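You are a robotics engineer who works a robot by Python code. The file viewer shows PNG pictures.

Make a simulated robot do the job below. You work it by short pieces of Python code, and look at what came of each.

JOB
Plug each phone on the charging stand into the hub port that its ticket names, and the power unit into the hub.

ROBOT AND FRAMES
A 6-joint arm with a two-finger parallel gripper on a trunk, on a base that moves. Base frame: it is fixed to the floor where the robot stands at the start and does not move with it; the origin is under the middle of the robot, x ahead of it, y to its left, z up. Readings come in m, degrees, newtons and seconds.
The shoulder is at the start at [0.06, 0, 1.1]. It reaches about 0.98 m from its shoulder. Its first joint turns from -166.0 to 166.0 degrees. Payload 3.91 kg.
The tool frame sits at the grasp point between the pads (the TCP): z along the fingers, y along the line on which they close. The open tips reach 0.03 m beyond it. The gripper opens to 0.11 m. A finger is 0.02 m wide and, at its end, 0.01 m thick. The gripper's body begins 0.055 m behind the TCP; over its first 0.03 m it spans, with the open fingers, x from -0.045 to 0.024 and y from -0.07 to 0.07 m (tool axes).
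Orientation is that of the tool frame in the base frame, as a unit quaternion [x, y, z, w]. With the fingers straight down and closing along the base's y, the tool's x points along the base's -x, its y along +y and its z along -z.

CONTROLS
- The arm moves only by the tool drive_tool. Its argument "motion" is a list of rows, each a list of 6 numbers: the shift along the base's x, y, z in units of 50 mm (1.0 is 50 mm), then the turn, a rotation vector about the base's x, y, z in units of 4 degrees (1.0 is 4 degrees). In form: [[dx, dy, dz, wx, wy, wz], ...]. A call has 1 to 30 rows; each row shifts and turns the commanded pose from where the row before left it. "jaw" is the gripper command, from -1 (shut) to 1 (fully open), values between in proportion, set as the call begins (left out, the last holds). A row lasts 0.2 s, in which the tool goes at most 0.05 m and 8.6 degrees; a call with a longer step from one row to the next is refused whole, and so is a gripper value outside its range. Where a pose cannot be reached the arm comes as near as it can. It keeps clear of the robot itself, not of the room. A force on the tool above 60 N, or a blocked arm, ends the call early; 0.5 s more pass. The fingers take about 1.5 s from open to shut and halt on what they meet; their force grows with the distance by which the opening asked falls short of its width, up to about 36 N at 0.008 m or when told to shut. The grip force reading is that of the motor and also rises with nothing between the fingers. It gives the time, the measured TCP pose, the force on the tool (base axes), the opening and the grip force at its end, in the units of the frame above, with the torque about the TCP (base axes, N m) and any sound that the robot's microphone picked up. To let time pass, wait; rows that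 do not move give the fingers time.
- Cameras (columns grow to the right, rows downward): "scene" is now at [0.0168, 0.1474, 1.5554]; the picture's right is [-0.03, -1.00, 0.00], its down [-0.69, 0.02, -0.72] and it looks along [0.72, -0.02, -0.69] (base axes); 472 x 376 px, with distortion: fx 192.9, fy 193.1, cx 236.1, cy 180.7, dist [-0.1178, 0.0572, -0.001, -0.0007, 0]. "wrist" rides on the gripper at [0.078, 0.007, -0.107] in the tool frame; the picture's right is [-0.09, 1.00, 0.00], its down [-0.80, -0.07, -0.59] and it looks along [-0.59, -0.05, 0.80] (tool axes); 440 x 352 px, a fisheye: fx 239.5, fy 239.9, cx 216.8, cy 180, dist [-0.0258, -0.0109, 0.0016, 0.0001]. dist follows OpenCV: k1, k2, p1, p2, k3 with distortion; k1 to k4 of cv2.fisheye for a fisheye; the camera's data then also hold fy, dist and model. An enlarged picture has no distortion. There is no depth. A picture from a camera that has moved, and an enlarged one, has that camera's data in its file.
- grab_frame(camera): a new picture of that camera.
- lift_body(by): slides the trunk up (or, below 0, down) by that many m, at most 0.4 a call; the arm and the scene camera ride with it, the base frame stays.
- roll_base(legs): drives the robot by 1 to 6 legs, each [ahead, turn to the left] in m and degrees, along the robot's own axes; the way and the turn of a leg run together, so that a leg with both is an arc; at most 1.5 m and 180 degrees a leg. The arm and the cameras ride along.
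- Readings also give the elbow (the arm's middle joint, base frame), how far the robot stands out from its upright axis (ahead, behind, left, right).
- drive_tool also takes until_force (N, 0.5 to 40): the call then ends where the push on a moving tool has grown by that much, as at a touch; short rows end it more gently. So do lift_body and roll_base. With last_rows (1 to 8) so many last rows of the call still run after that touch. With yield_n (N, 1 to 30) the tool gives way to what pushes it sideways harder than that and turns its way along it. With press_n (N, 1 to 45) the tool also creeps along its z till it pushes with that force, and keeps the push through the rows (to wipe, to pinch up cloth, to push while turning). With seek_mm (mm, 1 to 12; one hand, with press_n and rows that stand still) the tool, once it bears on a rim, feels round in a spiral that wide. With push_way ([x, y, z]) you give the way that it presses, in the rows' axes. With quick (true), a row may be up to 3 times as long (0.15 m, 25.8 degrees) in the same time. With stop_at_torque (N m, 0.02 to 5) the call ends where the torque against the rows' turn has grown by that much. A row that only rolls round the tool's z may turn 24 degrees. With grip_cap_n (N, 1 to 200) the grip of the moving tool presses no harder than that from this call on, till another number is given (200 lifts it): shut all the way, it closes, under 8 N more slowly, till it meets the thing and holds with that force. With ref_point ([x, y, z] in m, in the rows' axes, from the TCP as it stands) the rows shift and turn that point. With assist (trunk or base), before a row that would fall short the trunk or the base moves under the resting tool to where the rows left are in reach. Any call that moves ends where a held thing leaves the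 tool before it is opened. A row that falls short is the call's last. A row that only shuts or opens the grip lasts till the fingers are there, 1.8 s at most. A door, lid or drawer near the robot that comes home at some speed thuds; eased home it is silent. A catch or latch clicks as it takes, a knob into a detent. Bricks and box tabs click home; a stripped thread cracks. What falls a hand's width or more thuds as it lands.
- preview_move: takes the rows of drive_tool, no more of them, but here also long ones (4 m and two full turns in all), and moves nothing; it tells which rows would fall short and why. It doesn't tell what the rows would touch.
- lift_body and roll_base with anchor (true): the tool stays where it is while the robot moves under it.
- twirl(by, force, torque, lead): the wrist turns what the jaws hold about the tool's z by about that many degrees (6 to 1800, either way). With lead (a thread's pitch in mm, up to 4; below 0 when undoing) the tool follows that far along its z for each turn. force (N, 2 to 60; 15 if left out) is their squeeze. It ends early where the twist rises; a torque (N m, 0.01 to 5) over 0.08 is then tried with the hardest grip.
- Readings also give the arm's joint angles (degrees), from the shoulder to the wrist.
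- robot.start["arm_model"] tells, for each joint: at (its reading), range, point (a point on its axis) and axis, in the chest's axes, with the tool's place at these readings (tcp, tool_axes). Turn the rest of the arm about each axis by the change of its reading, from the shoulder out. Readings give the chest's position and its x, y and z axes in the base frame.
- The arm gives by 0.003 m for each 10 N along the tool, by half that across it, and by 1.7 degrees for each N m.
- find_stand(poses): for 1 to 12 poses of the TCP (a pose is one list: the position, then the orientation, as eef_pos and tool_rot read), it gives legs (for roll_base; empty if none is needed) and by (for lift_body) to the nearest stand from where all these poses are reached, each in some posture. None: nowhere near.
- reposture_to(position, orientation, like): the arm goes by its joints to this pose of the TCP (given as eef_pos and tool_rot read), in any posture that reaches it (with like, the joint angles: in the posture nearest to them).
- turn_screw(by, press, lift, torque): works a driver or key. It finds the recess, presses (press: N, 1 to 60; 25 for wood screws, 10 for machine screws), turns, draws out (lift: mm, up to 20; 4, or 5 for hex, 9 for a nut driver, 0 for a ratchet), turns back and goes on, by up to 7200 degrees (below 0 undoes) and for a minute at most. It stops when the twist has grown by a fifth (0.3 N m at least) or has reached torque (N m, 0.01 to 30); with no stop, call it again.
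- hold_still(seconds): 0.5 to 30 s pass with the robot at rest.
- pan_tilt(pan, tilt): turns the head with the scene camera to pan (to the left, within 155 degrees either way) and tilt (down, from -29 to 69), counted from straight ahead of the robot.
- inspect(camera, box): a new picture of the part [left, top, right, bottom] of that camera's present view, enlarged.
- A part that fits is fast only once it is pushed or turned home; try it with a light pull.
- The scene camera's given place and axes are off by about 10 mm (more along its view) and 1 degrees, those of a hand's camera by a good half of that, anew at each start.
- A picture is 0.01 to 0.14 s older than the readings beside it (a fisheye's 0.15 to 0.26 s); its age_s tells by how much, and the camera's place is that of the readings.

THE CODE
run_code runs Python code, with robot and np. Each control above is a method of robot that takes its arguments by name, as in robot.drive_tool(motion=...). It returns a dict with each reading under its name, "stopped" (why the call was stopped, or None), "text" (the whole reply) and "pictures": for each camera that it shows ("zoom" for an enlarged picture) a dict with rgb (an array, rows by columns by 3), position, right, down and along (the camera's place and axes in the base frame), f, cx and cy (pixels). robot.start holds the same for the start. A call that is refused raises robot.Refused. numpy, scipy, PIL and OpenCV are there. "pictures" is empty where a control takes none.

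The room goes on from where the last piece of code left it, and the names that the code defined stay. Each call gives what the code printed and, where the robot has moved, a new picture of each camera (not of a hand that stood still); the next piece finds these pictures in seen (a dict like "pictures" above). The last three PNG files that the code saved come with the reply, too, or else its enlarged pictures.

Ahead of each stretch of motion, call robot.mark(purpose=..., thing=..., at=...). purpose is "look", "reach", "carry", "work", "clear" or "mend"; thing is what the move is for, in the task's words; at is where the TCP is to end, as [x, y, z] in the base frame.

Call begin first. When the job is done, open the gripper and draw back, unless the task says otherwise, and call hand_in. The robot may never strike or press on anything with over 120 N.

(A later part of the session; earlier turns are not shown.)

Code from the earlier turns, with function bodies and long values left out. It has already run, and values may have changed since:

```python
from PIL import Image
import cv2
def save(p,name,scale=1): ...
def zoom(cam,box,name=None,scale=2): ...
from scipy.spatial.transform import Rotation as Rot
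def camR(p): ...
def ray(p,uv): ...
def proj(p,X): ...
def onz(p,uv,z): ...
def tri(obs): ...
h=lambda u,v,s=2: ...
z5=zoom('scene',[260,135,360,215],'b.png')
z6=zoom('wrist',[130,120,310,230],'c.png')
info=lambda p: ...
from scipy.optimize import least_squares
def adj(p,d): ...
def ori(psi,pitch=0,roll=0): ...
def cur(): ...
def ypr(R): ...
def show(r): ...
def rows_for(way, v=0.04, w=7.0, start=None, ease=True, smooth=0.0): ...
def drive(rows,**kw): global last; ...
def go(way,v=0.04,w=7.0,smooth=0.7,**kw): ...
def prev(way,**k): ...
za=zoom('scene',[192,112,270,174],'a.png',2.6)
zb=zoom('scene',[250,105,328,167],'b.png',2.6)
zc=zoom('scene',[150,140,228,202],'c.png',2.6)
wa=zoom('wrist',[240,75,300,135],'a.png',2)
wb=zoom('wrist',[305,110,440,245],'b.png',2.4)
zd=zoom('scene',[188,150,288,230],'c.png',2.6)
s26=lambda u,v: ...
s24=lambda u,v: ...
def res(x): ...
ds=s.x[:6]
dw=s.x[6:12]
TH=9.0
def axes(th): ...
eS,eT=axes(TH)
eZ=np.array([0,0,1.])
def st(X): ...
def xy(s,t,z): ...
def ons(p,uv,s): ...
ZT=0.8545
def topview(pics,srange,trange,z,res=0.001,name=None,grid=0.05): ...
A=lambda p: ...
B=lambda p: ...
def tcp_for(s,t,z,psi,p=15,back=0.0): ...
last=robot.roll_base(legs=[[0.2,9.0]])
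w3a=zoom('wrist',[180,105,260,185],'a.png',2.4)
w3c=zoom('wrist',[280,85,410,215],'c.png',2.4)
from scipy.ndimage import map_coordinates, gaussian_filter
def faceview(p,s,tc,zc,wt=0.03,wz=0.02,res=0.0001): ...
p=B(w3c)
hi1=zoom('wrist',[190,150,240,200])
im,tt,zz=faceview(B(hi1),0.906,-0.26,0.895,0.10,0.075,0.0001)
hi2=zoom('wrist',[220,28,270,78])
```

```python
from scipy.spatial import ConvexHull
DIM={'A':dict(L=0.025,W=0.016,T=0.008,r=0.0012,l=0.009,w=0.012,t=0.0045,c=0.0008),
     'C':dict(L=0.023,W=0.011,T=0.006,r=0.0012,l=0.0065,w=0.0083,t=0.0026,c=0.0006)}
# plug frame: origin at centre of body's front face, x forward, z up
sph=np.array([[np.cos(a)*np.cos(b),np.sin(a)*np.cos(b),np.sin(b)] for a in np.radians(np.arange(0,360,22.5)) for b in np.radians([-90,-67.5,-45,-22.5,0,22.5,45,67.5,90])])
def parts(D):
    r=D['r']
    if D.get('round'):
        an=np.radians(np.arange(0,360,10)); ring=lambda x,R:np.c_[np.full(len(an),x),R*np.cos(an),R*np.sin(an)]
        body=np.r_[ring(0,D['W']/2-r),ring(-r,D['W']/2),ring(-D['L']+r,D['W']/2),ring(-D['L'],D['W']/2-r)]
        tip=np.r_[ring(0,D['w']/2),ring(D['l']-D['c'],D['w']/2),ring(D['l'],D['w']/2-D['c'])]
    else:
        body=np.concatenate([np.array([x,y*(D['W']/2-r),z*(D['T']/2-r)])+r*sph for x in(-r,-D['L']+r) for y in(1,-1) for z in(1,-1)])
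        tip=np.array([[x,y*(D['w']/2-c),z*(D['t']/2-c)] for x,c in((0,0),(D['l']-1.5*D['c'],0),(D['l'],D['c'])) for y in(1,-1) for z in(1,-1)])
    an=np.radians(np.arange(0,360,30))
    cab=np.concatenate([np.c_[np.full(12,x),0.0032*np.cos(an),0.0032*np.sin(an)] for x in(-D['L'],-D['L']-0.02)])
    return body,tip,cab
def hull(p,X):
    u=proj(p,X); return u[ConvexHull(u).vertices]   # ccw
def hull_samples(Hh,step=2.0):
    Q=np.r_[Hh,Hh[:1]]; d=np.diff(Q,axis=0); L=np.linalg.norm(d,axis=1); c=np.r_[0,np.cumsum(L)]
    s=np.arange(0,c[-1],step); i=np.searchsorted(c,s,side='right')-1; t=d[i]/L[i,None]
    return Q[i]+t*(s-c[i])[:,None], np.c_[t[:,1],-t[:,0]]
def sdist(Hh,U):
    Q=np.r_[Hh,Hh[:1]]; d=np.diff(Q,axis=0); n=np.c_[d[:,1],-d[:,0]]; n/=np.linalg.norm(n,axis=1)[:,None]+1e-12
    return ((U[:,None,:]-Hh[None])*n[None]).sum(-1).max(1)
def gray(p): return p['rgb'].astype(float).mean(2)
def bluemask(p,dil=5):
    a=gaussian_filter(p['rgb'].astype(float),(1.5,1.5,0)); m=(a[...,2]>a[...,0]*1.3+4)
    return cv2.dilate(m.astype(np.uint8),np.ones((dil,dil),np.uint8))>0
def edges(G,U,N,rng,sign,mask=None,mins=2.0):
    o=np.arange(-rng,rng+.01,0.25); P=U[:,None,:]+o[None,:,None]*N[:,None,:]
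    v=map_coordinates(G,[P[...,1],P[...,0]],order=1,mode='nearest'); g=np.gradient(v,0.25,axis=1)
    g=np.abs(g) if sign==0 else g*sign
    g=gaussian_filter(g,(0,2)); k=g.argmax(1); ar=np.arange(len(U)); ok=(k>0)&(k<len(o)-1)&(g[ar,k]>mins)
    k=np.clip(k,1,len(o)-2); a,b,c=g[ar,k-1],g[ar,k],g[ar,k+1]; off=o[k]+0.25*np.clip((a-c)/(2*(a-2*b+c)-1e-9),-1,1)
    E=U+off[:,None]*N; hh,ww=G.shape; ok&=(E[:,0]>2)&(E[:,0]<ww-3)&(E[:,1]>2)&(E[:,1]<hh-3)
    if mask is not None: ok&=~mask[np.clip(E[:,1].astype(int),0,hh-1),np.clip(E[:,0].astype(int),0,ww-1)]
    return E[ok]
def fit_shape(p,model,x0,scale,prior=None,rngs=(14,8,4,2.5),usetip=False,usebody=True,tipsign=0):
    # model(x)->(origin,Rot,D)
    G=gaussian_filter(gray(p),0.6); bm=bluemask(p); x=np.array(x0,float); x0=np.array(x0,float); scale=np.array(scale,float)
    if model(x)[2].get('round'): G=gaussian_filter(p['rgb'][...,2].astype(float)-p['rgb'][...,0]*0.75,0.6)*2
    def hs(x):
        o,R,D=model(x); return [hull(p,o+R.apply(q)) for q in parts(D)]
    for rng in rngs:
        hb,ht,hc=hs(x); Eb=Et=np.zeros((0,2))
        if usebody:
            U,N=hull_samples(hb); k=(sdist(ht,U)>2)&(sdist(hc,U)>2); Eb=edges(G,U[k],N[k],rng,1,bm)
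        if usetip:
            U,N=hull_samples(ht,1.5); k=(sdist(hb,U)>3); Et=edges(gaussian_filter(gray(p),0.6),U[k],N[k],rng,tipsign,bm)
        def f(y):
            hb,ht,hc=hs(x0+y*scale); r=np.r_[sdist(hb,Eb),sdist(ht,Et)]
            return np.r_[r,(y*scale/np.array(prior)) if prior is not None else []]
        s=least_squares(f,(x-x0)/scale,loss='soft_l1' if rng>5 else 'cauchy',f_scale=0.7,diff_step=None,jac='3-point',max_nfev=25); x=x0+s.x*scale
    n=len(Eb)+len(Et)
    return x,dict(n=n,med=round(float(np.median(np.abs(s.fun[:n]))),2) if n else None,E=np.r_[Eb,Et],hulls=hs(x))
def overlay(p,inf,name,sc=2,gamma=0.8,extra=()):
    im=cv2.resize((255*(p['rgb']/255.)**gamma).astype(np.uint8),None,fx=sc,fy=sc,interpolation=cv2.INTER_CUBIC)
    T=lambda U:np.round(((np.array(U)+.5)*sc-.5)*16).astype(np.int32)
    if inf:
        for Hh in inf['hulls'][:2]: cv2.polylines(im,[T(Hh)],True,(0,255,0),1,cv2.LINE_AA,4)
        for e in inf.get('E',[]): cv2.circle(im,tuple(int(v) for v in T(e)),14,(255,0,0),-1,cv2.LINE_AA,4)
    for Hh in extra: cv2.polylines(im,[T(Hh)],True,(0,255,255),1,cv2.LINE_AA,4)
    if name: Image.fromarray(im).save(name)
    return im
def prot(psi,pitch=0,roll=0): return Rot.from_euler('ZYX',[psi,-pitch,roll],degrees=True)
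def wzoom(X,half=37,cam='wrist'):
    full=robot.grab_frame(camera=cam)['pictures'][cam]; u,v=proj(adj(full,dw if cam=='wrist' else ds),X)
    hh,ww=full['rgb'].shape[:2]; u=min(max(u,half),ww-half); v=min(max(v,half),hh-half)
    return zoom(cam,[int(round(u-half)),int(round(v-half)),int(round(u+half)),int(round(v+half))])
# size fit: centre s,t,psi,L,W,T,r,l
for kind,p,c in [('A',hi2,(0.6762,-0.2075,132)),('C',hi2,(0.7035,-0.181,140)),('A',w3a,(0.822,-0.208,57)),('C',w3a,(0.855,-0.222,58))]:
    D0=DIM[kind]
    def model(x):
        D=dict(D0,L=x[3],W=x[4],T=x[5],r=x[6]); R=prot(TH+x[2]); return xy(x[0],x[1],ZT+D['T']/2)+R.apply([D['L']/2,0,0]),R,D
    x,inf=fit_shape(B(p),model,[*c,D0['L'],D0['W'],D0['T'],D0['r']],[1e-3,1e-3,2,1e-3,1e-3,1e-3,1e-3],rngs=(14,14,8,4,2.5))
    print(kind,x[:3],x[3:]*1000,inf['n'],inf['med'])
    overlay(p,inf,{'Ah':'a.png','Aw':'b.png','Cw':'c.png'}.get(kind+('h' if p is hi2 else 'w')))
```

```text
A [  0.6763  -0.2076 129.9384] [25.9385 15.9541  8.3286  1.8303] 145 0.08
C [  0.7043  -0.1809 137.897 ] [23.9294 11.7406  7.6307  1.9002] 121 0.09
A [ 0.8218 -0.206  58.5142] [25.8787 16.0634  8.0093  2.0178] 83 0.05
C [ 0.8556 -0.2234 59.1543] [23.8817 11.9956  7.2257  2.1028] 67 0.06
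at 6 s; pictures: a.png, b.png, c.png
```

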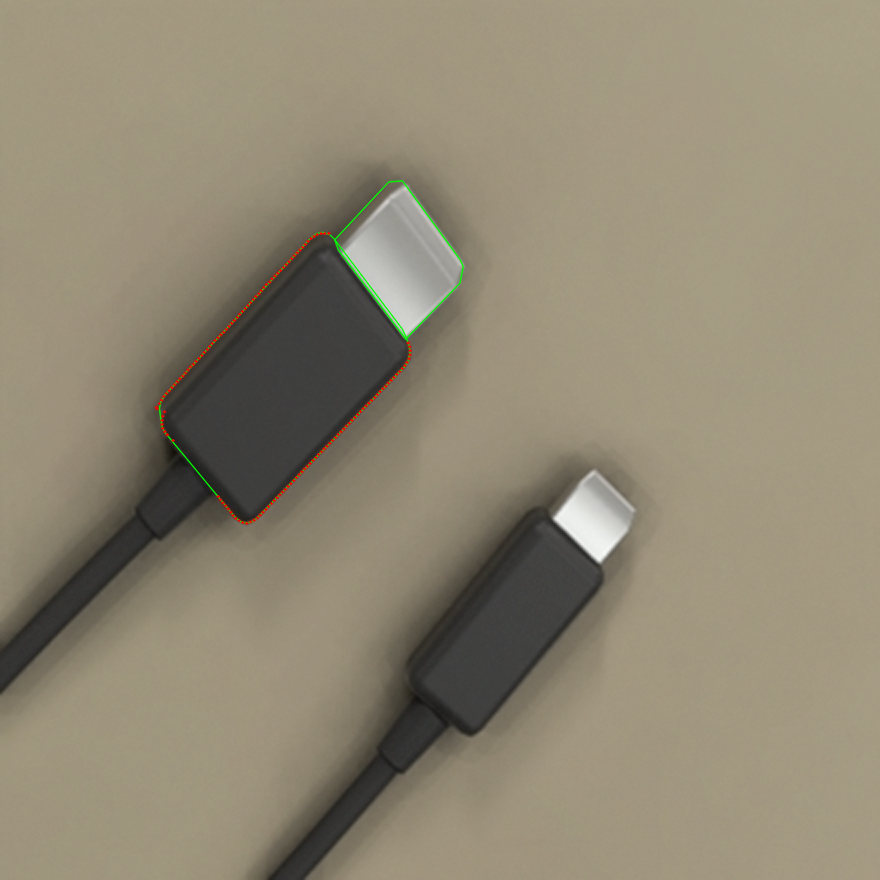

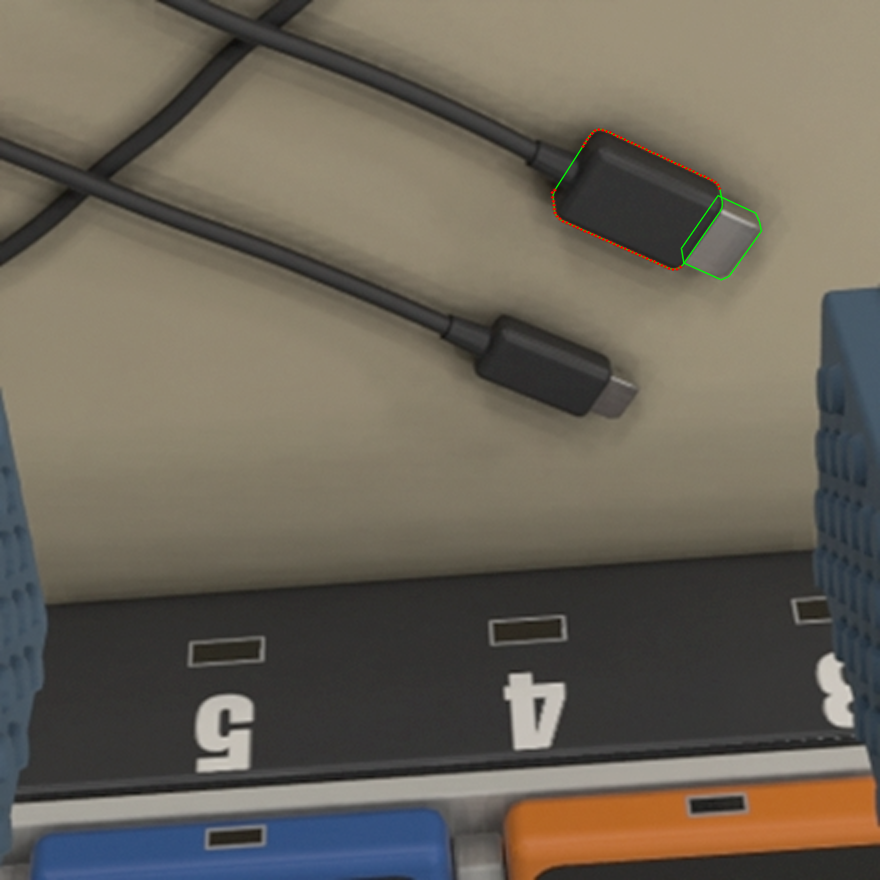

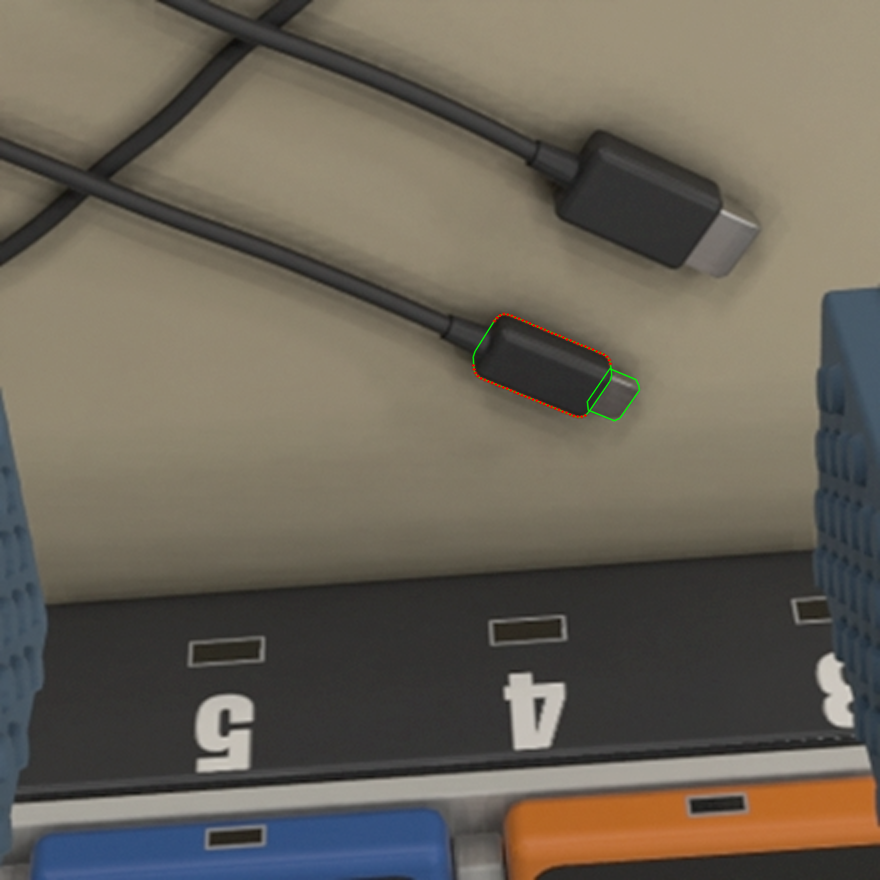

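```python
DIM['A'].update(L=.026,W=.016,T=.008,r=.002,l=0.009); DIM['C'].update(L=.024,W=.012,T=.007,r=.002,l=0.0063)
DIM['Y']=dict(round=True,L=0.026,W=0.010,T=0.010,r=0.0003,l=0.009,w=0.0055,t=0.0055,c=0.0008)
PORT={'H%d'%k:xy(0.907,-0.0535-0.0583*(k-1),0.873) for k in range(1,9)}
PORT.update({'P%d'%k:xy(0.907,0.1495-0.0866*(k-1),0.9225) for k in range(1,9)})
PORT['DCI']=xy(0.907,0.0185,0.873);PORT['DCO']=xy(0.907,0.124,0.873)
PSZ={'H':(0.0141,0.0066),'P':(0.0103,0.0047),'D':(0.0076,0.0076)}  # centre line of the rim
def find_port(p,name,X=None,rng=0.005,dbg=False):
    X=PORT[name] if X is None else X; s,t,z=st(X); w,hh=PSZ[name[0]]; res=0.0001
    im,tt,zz=faceview(p,s,t,z,w+0.003+2*rng,hh+0.003+2*rng,res)
    a=im.astype(np.float32); g=a.min(2) if name[0]!='H' else a.mean(2)
    nt,nz=int((w+0.003)/res)|1,int((hh+0.003)/res)|1
    yy,xx=np.mgrid[:nz,:nt]; xx=(xx-nt//2)*res; yy=(yy-nz//2)*res
    d=(np.hypot(xx,yy)-w/2) if name[0]=='D' else np.maximum(np.abs(xx)-w/2,np.abs(yy)-hh/2)
    tpl=np.exp(-(d/0.00045)**2).astype(np.float32)
    if name in('P2',): tpl=(1/(1+np.exp(-(d+0.00035)/0.0002))).astype(np.float32); 
    if name=='DCO': g=a.mean(2); tpl=(1/(1+np.exp(-(d+0.00035)/0.0002))).astype(np.float32)
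    m=cv2.matchTemplate(np.ascontiguousarray(g),tpl,cv2.TM_CCOEFF_NORMED); j,i=np.unravel_index(m.argmax(),m.shape)
    if not(0<i<m.shape[1]-1 and 0<j<m.shape[0]-1): return None,0
    sub=lambda a,b,c:(a-c)/(2*(a-2*b+c))
    di=sub(*m[j,i-1:i+2]);dj=sub(*m[j-1:j+2,i])
    Y=xy(s,tt[0]-(i+di+nt//2)*res,zz[0]-(j+dj+nz//2)*res)
    if dbg:
        cv2.rectangle(im,(int(i+nt//2-w/2/res),int(j+nz//2-hh/2/res)),(int(i+nt//2+w/2/res),int(j+nz//2+hh/2/res)),(0,255,0),1); cv2.putText(im,name+' %.2f'%m.max(),(3,14),0,0.5,(255,0,0),1); DBG.append(im)
    return Y,float(m.max())
DBG=[]
def sheet(name,ims=None,cols=5):
    ims=ims or DBG; hh=max(i.shape[0] for i in ims);ww=max(i.shape[1] for i in ims); n=len(ims); out=np.zeros((hh*((n+cols-1)//cols),ww*min(cols,n),3),np.uint8)
    for k,i in enumerate(ims): out[k//cols*hh:k//cols*hh+i.shape[0],k%cols*ww:k%cols*ww+i.shape[1]]=i
    Image.fromarray(out).save(name)
VIEWS=[];DB=[]
def view_id(p,cam,stand):
    for i,v in enumerate(VIEWS):
        if v['cam']==cam and np.allclose(v['position'],p['position'],atol=1e-6) and np.allclose(v['along'],p['along'],atol=1e-6): return i
    U,_,Vt=np.linalg.svd(camR(p))
    VIEWS.append(dict(cam=cam,position=np.array(p['position']),along=np.array(p['along']),R=U@Vt,stand=stand)); return len(VIEWS)-1
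STAND=1
def record(p,cam,name,X,sig=None,stand=None):
    # X: a point on the sight line, found with the adjusted picture
    q=adj(p,dw if cam=='wrist' else ds); c=(X-q['position'])@camR(q); c/=np.linalg.norm(c)
    i=view_id(p,cam,STAND if stand is None else stand)
    DB[:]=[d for d in DB if not(d[0]==i and d[1]==name)]; DB.append((i,name,c,sig or (0.0003 if cam=='wrist' else 0.0005)))
FULL={}
def full(cam):
    k=(cam,last['time'])
    if k not in FULL: FULL[k]=robot.grab_frame(camera=cam)['pictures'][cam]
    return FULL[k]
def wzoom(X,half=37,cam='wrist'):
    F=full(cam); u,v=proj(adj(F,dw if cam=='wrist' else ds),X)
    hh,ww=F['rgb'].shape[:2]; u=min(max(u,half),ww-half); v=min(max(v,half),hh-half)
    return zoom(cam,[int(round(u-half)),int(round(v-half)),int(round(u+half)),int(round(v+half))])
def visible(X,cam='wrist',m=6):
    F=full(cam); q=adj(F,dw if cam=='wrist' else ds)
    if (X-q['position'])@q['along']<0.02: return False
    u,v=proj(q,X); hh,ww=F['rgb'].shape[:2]
    if not(m<u<ww-m and m<v<hh-m): return False
    if cam=='wrist' and 60<u<385 and v>216-(u-60)*0.055-3: return False
    return True
def see_ports(names,cam='wrist',thr=0.6,rng=0.004,rec=True,verbose=True):
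    out={}
    for n in names:
        if not visible(PORT[n],cam): continue
        p=wzoom(PORT[n],30,cam); Y,q=find_port(adj(p,dw if cam=='wrist' else ds),n,rng=rng,dbg=True)
        if Y is not None and q>thr:
            out[n]=Y
            if rec: record(p,cam,n,Y)
            if verbose: print(n,(st(Y)-st(PORT[n]))[1:].round(5)*1000,round(q,2),end='; ')
    print(); return out
PL={'K1A':(0.548,-0.215,89),'K1C':(0.585,-0.22,88),'K2A':(0.8218,-0.206,58.5),'K2C':(0.8556,-0.2234,59.2),'K3A':(0.6763,-0.2076,130),'K3C':(0.7043,-0.1809,138),
 'K4A':(0.786,-0.070,-14),'K4C':(0.776,-0.104,-18),'K5A':(0.681,0.059,-58),'K5C':(0.647,0.041,-62),'K6A':(0.728,0.234,88),'K6C':(0.765,0.232,88),'K7A':(0.805,0.371,-52),'K7C':(0.775,0.347,-50),'K8A':(0.943,0.393,-90),'K8C':(0.905,0.39,-90)}
def kind(n): return 'Y' if n[0]=='Y' else n[2]
def fit_table(p,n,c=None,rngs=(20,14,8,4,2.5)):
    D=DIM[kind(n)]
    def model(x):
        R=prot(TH+x[2]); return xy(x[0],x[1],ZT+D['T']/2)+R.apply([D['L']/2,0,0]),R,D
    return fit_shape(p,model,c or PL[n],[1e-3,1e-3,2],rngs=rngs)
def centre(n,x=None):
    x=PL[n] if x is None else x; return xy(x[0],x[1],ZT+DIM[kind(n)]['T']/2)
def see_plug(n,cam='wrist',p=None,rec=True,stand=None,upd=True,half=30,name=None,**k):
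    p=p or wzoom(centre(n),half,cam); q=adj(p,dw if cam=='wrist' else ds); x,inf=fit_table(q,n,**k)
    im=overlay(q,inf,name,2); u,v=(proj(q,centre(n,x))*2).astype(int); im=np.ascontiguousarray(cv2.resize(im[max(v-200,0):v+200,max(u-200,0):u+200],(240,240),interpolation=cv2.INTER_AREA)); cv2.putText(im,n,(3,14),0,0.5,(255,0,0),1); DBG.append(im)
    print(n,x,inf['n'],inf['med'])
    if inf['med'] is not None and inf['med']<0.4 and inf['n']>20:
        if rec: record(p,cam,n,centre(n,x),0.0004 if cam=='wrist' else 0.0006,stand)
        if upd: PL[n]=tuple(x)
    return x
see_ports(['DCO','DCI','H1','H4','H5','H8','P1','P2','P3','P5','P6','P8'])
see_ports(['DCO','DCI','H1','H2','H3','H4','H5','P1','P2','P3','P4','P5','P6'],'scene',thr=0.5,rng=0.008)
sheet('a.png'); DBG.clear()
for n in ['K2A','K2C','K3A','K3C','K4A','K4C','K5A','K5C']: see_plug(n)
for n in ['K3A','K3C','K2A','K2C','K4A','K4C','K5A','K5C','K6A','K6C','K7A','K7C','K8A','K8C']: see_plug(n,'scene',upd=n[1] in '678',rngs=(10,8,5,3,2))
sheet('b.png'); DBG.clear()
```

```text
DCO [ 3.06 -3.44] 0.97; DCI [ 2.11 -2.35] 0.92; H1 [ 1.54 -1.87] 0.94; H4 [-0.35 -0.26] 0.94; H5 [-0.76  0.19] 0.94; H8 [-1.22  1.59] 0.93; P2 [ 2.55 -2.28] 0.98; P3 [ 1.31 -1.48] 0.9; P5 [-0.35 -0.14] 0.93; P6 [-0.74  0.52] 0.93; 
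DCO [-3.21 -2.41] 0.96; DCI [-2.65 -1.42] 0.78; H1 [-1.92 -1.32] 0.73; H2 [-1.98 -0.89] 0.74; H3 [-2.09 -0.1 ] 0.73; H4 [-2.19 -0.3 ] 0.72; H5 [-2.21 -0.11] 0.74; P1 [-2.34 -2.44] 0.75; P2 [-2.25 -1.72] 0.96; P3 [-2.38 -1.52] 0.66; P4 [-2.21 -1.04] 0.69; P5 [-2.36 -0.59] 0.59; P6 [-1.83  0.48] 0.68; 
K2A [ 0.8219 -0.2059 58.5578] 105 0.11
K2C [ 0.8557 -0.2234 59.1384] 89 0.09
K3A [  0.6763  -0.2076 129.9329] 114 0.14
K3C [  0.7043  -0.1809 137.8609] 101 0.08
K4A [  0.7861  -0.0692 -17.0742] 99 0.1
K4C [  0.7749  -0.103  -22.2755] 94 0.04
K5A [  0.6782   0.0608 -62.0759] 75 0.06
K5C [  0.6448   0.0422 -62.2531] 66 0.04
K3A [  0.6772  -0.2083 130.0249] 37 0.2
K3C [  0.7052  -0.1818 137.6328] 29 0.17
K2A [ 0.8222 -0.2068 58.9738] 36 0.16
K2C [ 0.8559 -0.2242 59.3084] 31 0.14
K4A [  0.7875  -0.0712 -14.7319] 33 0.21
K4C [  0.7759  -0.1045 -21.9881] 27 0.09
K5A [  0.6797   0.0591 -62.186 ] 39 0.08
K5C [  0.6463   0.0404 -62.2199] 34 0.09
K6A [ 0.7273  0.2323 86.4358] 39 0.05
K6C [ 0.7652  0.2306 84.6959] 33 0.14
K7A [  0.8044   0.3703 -52.8684] 36 0.15
K7C [  0.7745   0.3468 -52.5583] 33 0.13
K8A [  0.9428   0.3911 -87.1841] 30 0.09
K8C [  0.9053   0.3883 -87.2041] 29 0.2
at 6 s; pictures: a.png, b.png
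```

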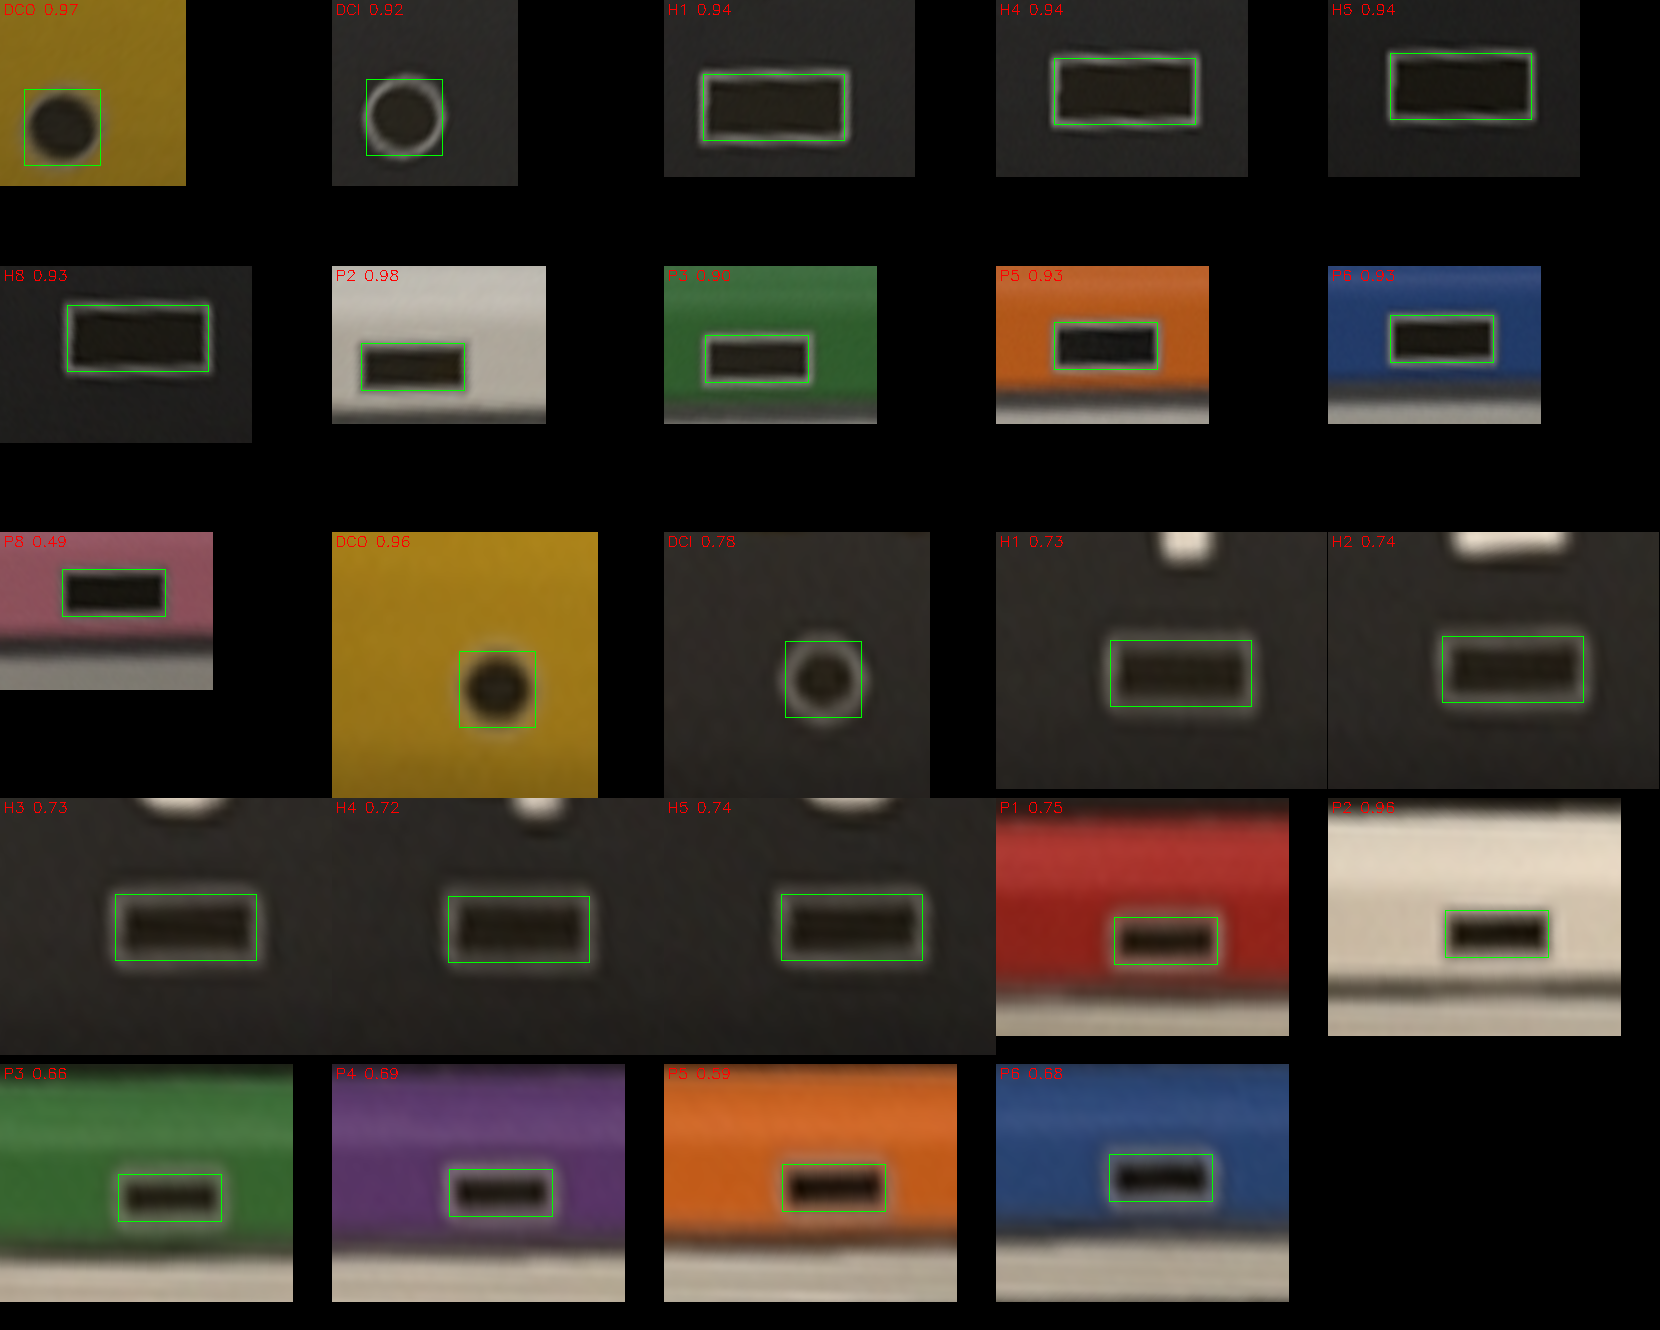

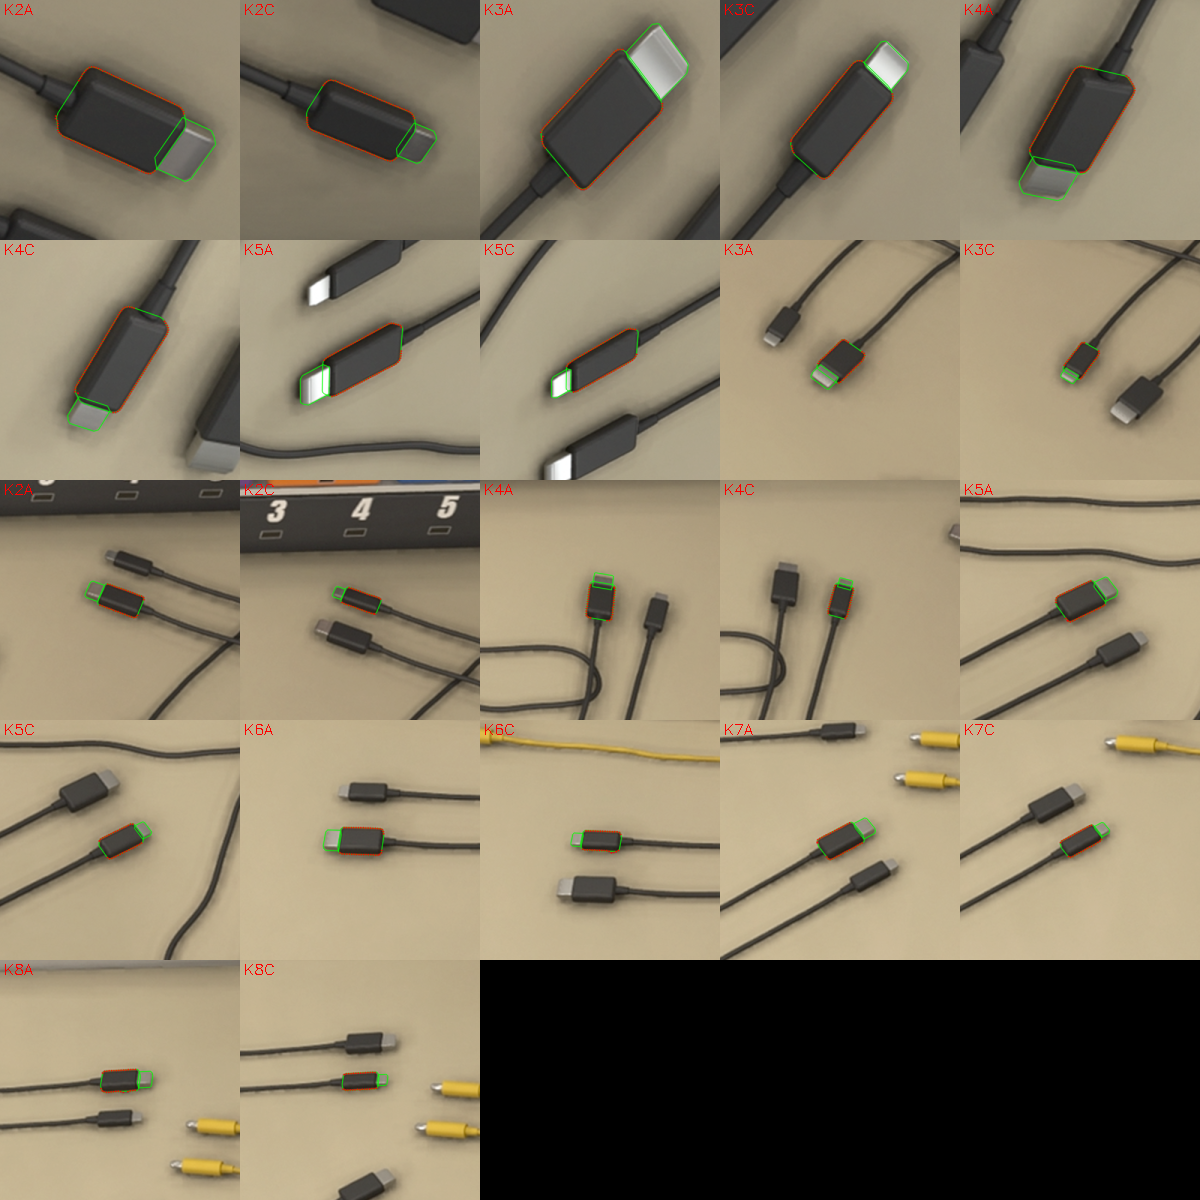

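```python
def old_ports(p,names,cam,rng=0.006):
    for n in names:
        Y,q=find_port(adj(p,dw if cam=='wrist' else ds),n,rng=rng)
        if Y is not None and q>0.5: record(p,cam,n,Y,0.0005,stand=0)
        else: print('miss',n,q)
old_ports(za,['DCO','DCI','H1','H2','P1','P2','P3','P4'],'scene'); old_ports(zb,['H3','H4','H5','H6','H7','H8','P5','P6'],'scene')
for n,uv in (('P7',(750,547)),('P8',(961,522))): record(zb,'scene',n,ons(A(zb),s26(*uv),0.907),0.0007,0)
old_ports(wb,['DCO','P1'],'wrist')
for n in ['K1A','K1C']: see_plug(n,'wrist',wa,stand=0)
for n in ['K5A','K5C','K6A']: see_plug(n,'wrist',z6,stand=0,upd=False,rngs=(8,5,3,2))
for n in ['K4A','K4C','K5A','K5C','K6A','K6C']: see_plug(n,'wrist',wb,stand=0,upd=False,rngs=(6,4,3,2))
for n in ['K4A','K4C','K5A','K5C','K6A','K6C','K2A','K2C','K3C']: see_plug(n,'scene',zd,stand=0,upd=False,rngs=(6,4,3,2))
for n in ['K1A','K1C','K3A']: see_plug(n,'scene',z5,stand=0,upd=False,rngs=(6,4,3,2))
for n in ['K7A','K7C','K8A','K8C']: see_plug(n,'scene',zc,stand=0,upd=False,rngs=(6,4,3,2))
DBG.clear()
from scipy.sparse import lil_matrix
HUBP=dict(s=0.907,th=0.3,t=-0.0535,z=0.873,pitch=0.0583)
def bundle(apply=True,sp=0.0007,sr=0.0012,verbose=True):
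    global ds,dw,ZT,HUBTH,VD
    pn=sorted({d[1] for d in DB if d[1] not in PORT}); stands=sorted({v['stand'] for v in VIEWS}-{1})
    idx={};x0=[]
    def add(k,v): idx[k]=slice(len(x0),len(x0)+len(v)); x0.extend(v)
    add('ds',ds);add('dw',dw);add('ZT',[ZT]);add('hub',[0.907,0.003,-0.0535,0.873,0.0583]);add('dc',[0.0185,0.124,0,0,0])
    add('ph',[0.1495,0.0866,0.9225,0]);add('pd',[0]*16)
    for k in stands: add(('st',k),[0,0,0])
    for i in range(len(VIEWS)): add(i,[0]*6)
    for n in pn: add(n,list(PL[n][:2]) if n in PL else list(OLD[n][:2]))
    def points(x):
        s0,th,t0,z0,pi=x[idx['hub']]; f=lambda d,t,z:xy(s0+d-np.tan(th)*(t+0.2),t,z); P={}
        for k in range(8): P['H%d'%(k+1)]=f(0,t0-pi*k,z0)
        a=x[idx['dc']];P['DCI']=f(0,a[0],z0+a[3]);P['DCO']=f(a[2],a[1],z0+a[4])
        b=x[idx['ph']];pd=x[idx['pd']]
        for k in range(8): P['P%d'%(k+1)]=f(b[3]+pd[k],b[0]-b[1]*k+pd[8+k],b[2])
        for n in pn: P[n]=xy(*x[idx[n]],x[idx['ZT']][0]+DIM[kind(n)]['T']/2)
        return P
    def res(x):
        P=points(x); cams=[]
        for i,v in enumerate(VIEWS):
            d=x[idx['dw' if v['cam']=='wrist' else 'ds']]; e=x[idx[i]]
            o=v['position']+v['R']@d[:3]+e[:3]; R=Rot.from_rotvec(e[3:]).as_matrix()@v['R']@Rot.from_rotvec(d[3:]).as_matrix()
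            if v['stand']!=1:
                b=x[idx[('st',v['stand'])]]; Q=Rot.from_rotvec([0,0,b[2]]).as_matrix(); o=Q@o+[b[0],b[1],0]; R=Q@R
            cams.append((o,R))
        r=[]
        for i,n,c,sig in DB:
            o,R=cams[i]; m=(P[n]-o)@R; m/=np.linalg.norm(m); u=np.cross(c,[0,1,0]);u/=np.linalg.norm(u); r+=[m@u/sig,m@np.cross(c,u)/sig]
        r+=list(x[idx['ds']]/[.01,.01,.015,.02,.02,.02])+list(x[idx['dw']]/[.005,.005,.008,.009,.009,.009])
        for i,v in enumerate(VIEWS): r+=list(x[idx[i]]/([sp]*3+[sr]*3))
        for k in stands: r+=list(x[idx[('st',k)]]/[.003,.003,.004])
        r+=list(x[idx['pd']]/0.0005)+list(x[idx['dc']][2:]/[0.001,0.0005,0.0005])+[x[idx['ph']][3]/0.005]
        return np.array(r)
    s=least_squares(res,np.array(x0,float),x_scale=1e-3,loss='soft_l1',f_scale=2.0,max_nfev=30); x=s.x
    sd=np.sqrt(np.diag(np.linalg.inv(s.jac.T@s.jac))); r=s.fun[:2*len(DB)].reshape(-1,2)
    if verbose:
        print('rms',np.sqrt((r**2).mean()),[(DB[k][0],DB[k][1],r[k].round(1)) for k in np.where(np.abs(r).max(1)>2.8)[0]])
        for k in ['ds','dw','ZT','hub','dc','ph','pd']+[('st',k) for k in stands]: print(k,(x[idx[k]]*1000).round(2),'+-',(sd[idx[k]]*1000).round(2) if k!='pd' else '')
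        for i,v in enumerate(VIEWS): print(i,v['cam'],sum(d[0]==i for d in DB),(x[idx[i]]*1000).round(2))
    if apply:
        ds=x[idx['ds']].copy();dw=x[idx['dw']].copy();ZT=float(x[idx['ZT']][0]);HUBTH=np.degrees(x[idx['hub']][1]); P=points(x)
        for n in PORT: PORT[n]=P[n]
        for n in pn:
            if n in PL: PL[n]=(*x[idx[n]],PL[n][2])
        VD=[x[idx[i]].copy() for i in range(len(VIEWS))]
OLD={}
bundle(); print(HUBTH)
```

```text
K1A [ 0.5479 -0.2178 84.0474] 106 0.1
K1C [ 0.5859 -0.2209 84.0169] 90 0.08
K5A [  0.6805   0.0592 -62.7338] 23 0.11
K5C [  0.6469   0.0414 -62.3805] 20 0.11
K6A [ 0.7281  0.2329 85.4904] 25 0.16
K4A [  0.7883  -0.0714 -19.687 ] 15 0.14
K4C [  0.7771  -0.1053 -21.8291] 12 0.15
K5A [  0.6804   0.0583 -62.537 ] 28 0.12
K5C [  0.6473   0.0399 -62.43  ] 26 0.1
K6A [ 0.7275  0.2316 86.5199] 26 0.12
K6C [ 0.7655  0.2323 86.1177] 21 0.09
K4A [  0.788   -0.0702 -15.4094] 16 0.12
K4C [  0.7763  -0.1033 -21.9007] 13 0.13
K5A [  0.6798   0.0598 -62.2527] 24 0.16
K5C [  0.647    0.0408 -62.1006] 19 0.09
K6A [ 0.7271  0.2335 85.687 ] 24 0.17
K6C [ 0.765   0.2319 87.1304] 19 0.11
K2A [ 0.8221 -0.2047 59.574 ] 21 0.12
K2C [ 0.8558 -0.2215 59.7485] 17 0.12
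K3C [  0.7042  -0.1795 137.7465] 15 0.19
K1A [ 0.547  -0.2167 83.9319] 26 0.14
K1C [ 0.5849 -0.2192 83.9509] 21 0.08
K3A [  0.6772  -0.2068 130.0304] 18 0.17
K7A [  0.8044   0.371  -53.0121] 30 0.17
K7C [  0.7748   0.3473 -53.1092] 26 0.21
K8A [  0.9424   0.3918 -86.2285] 28 0.12
K8C [  0.9048   0.389  -87.7474] 25 0.15
rms 0.3276371616015086 []
ds [ -2.45   9.54 -10.93 -32.52 -20.22   5.66] +- [4.82 4.93 6.23 3.58 3.2  3.  ]
dw [ -1.31   1.26  -3.09 -10.29   9.25   2.67] +- [4.45 4.41 6.58 3.5  2.75 2.92]
ZT [857.14] +- [6.31]
hub [902.57   2.62 -54.54 876.21  58.34] +- [5.96 4.04 4.69 6.37 0.21]
dc [ 16.85 121.37   0.     0.1   -0.09] +- [4.74 4.81 0.39 0.24 0.35]
ph [147.52  86.46 925.49   0.07] +- [4.83 0.32 6.31 0.46]
pd [-0.04 -0.06 -0.01 -0.05  0.01  0.06  0.06  0.02 -0.06 -0.02  0.04  0.09  0.01 -0.01 -0.01 -0.03] +- 
('st', 0) [-1.73  0.4  -0.02] +- [1.26 1.55 1.44]
0 wrist 18 [ 0.36 -0.34 -0.37  0.02 -0.03 -0.2 ]
1 scene 27 [-0.26  0.32 -0.06  0.54  0.56  0.36]
2 scene 25 [ 0.11 -0.34  0.01 -0.53 -0.2  -0.32]
3 wrist 8 [-0.4   0.45  0.14  0.45  0.28  0.14]
4 wrist 2 [ 0.14 -0.08  0.24 -0.32 -0.42  0.18]
5 scene 2 [ 0.04 -0.    0.03 -0.03 -0.16 -0.01]
0.15030107113875726
at 6 s; pictures: none, as the robot has not moved
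```

```python
f1=zoom('wrist',[155,105,295,245])
pp,RR=cur()
def fingerlines(p,pp,RR,gap):
    L=[]
    for sg in(1,-1):
        y=sg*gap/2; L.append(proj(p,pp+RR.apply([[.01,y,0.0],[.01,y,.03],[-.01,y,.03],[-.01,y,0.0]])))
    return L
overlay(B(f1),None,'a.png',2.6,0.6,extra=fingerlines(B(f1),pp,RR,0.0495))
f2=zoom('wrist',[235,120,295,180]); overlay(B(f2),None,'b.png',2,0.6,extra=fingerlines(B(f2),pp,RR,0.0495))
f3=zoom('scene',[325,130,395,185]); overlay(A(f3),None,'c.png',2.4,0.8,extra=fingerlines(A(f3),pp,RR,0.0495))
```

```text
at 6 s; pictures: a.png, b.png, c.png
```

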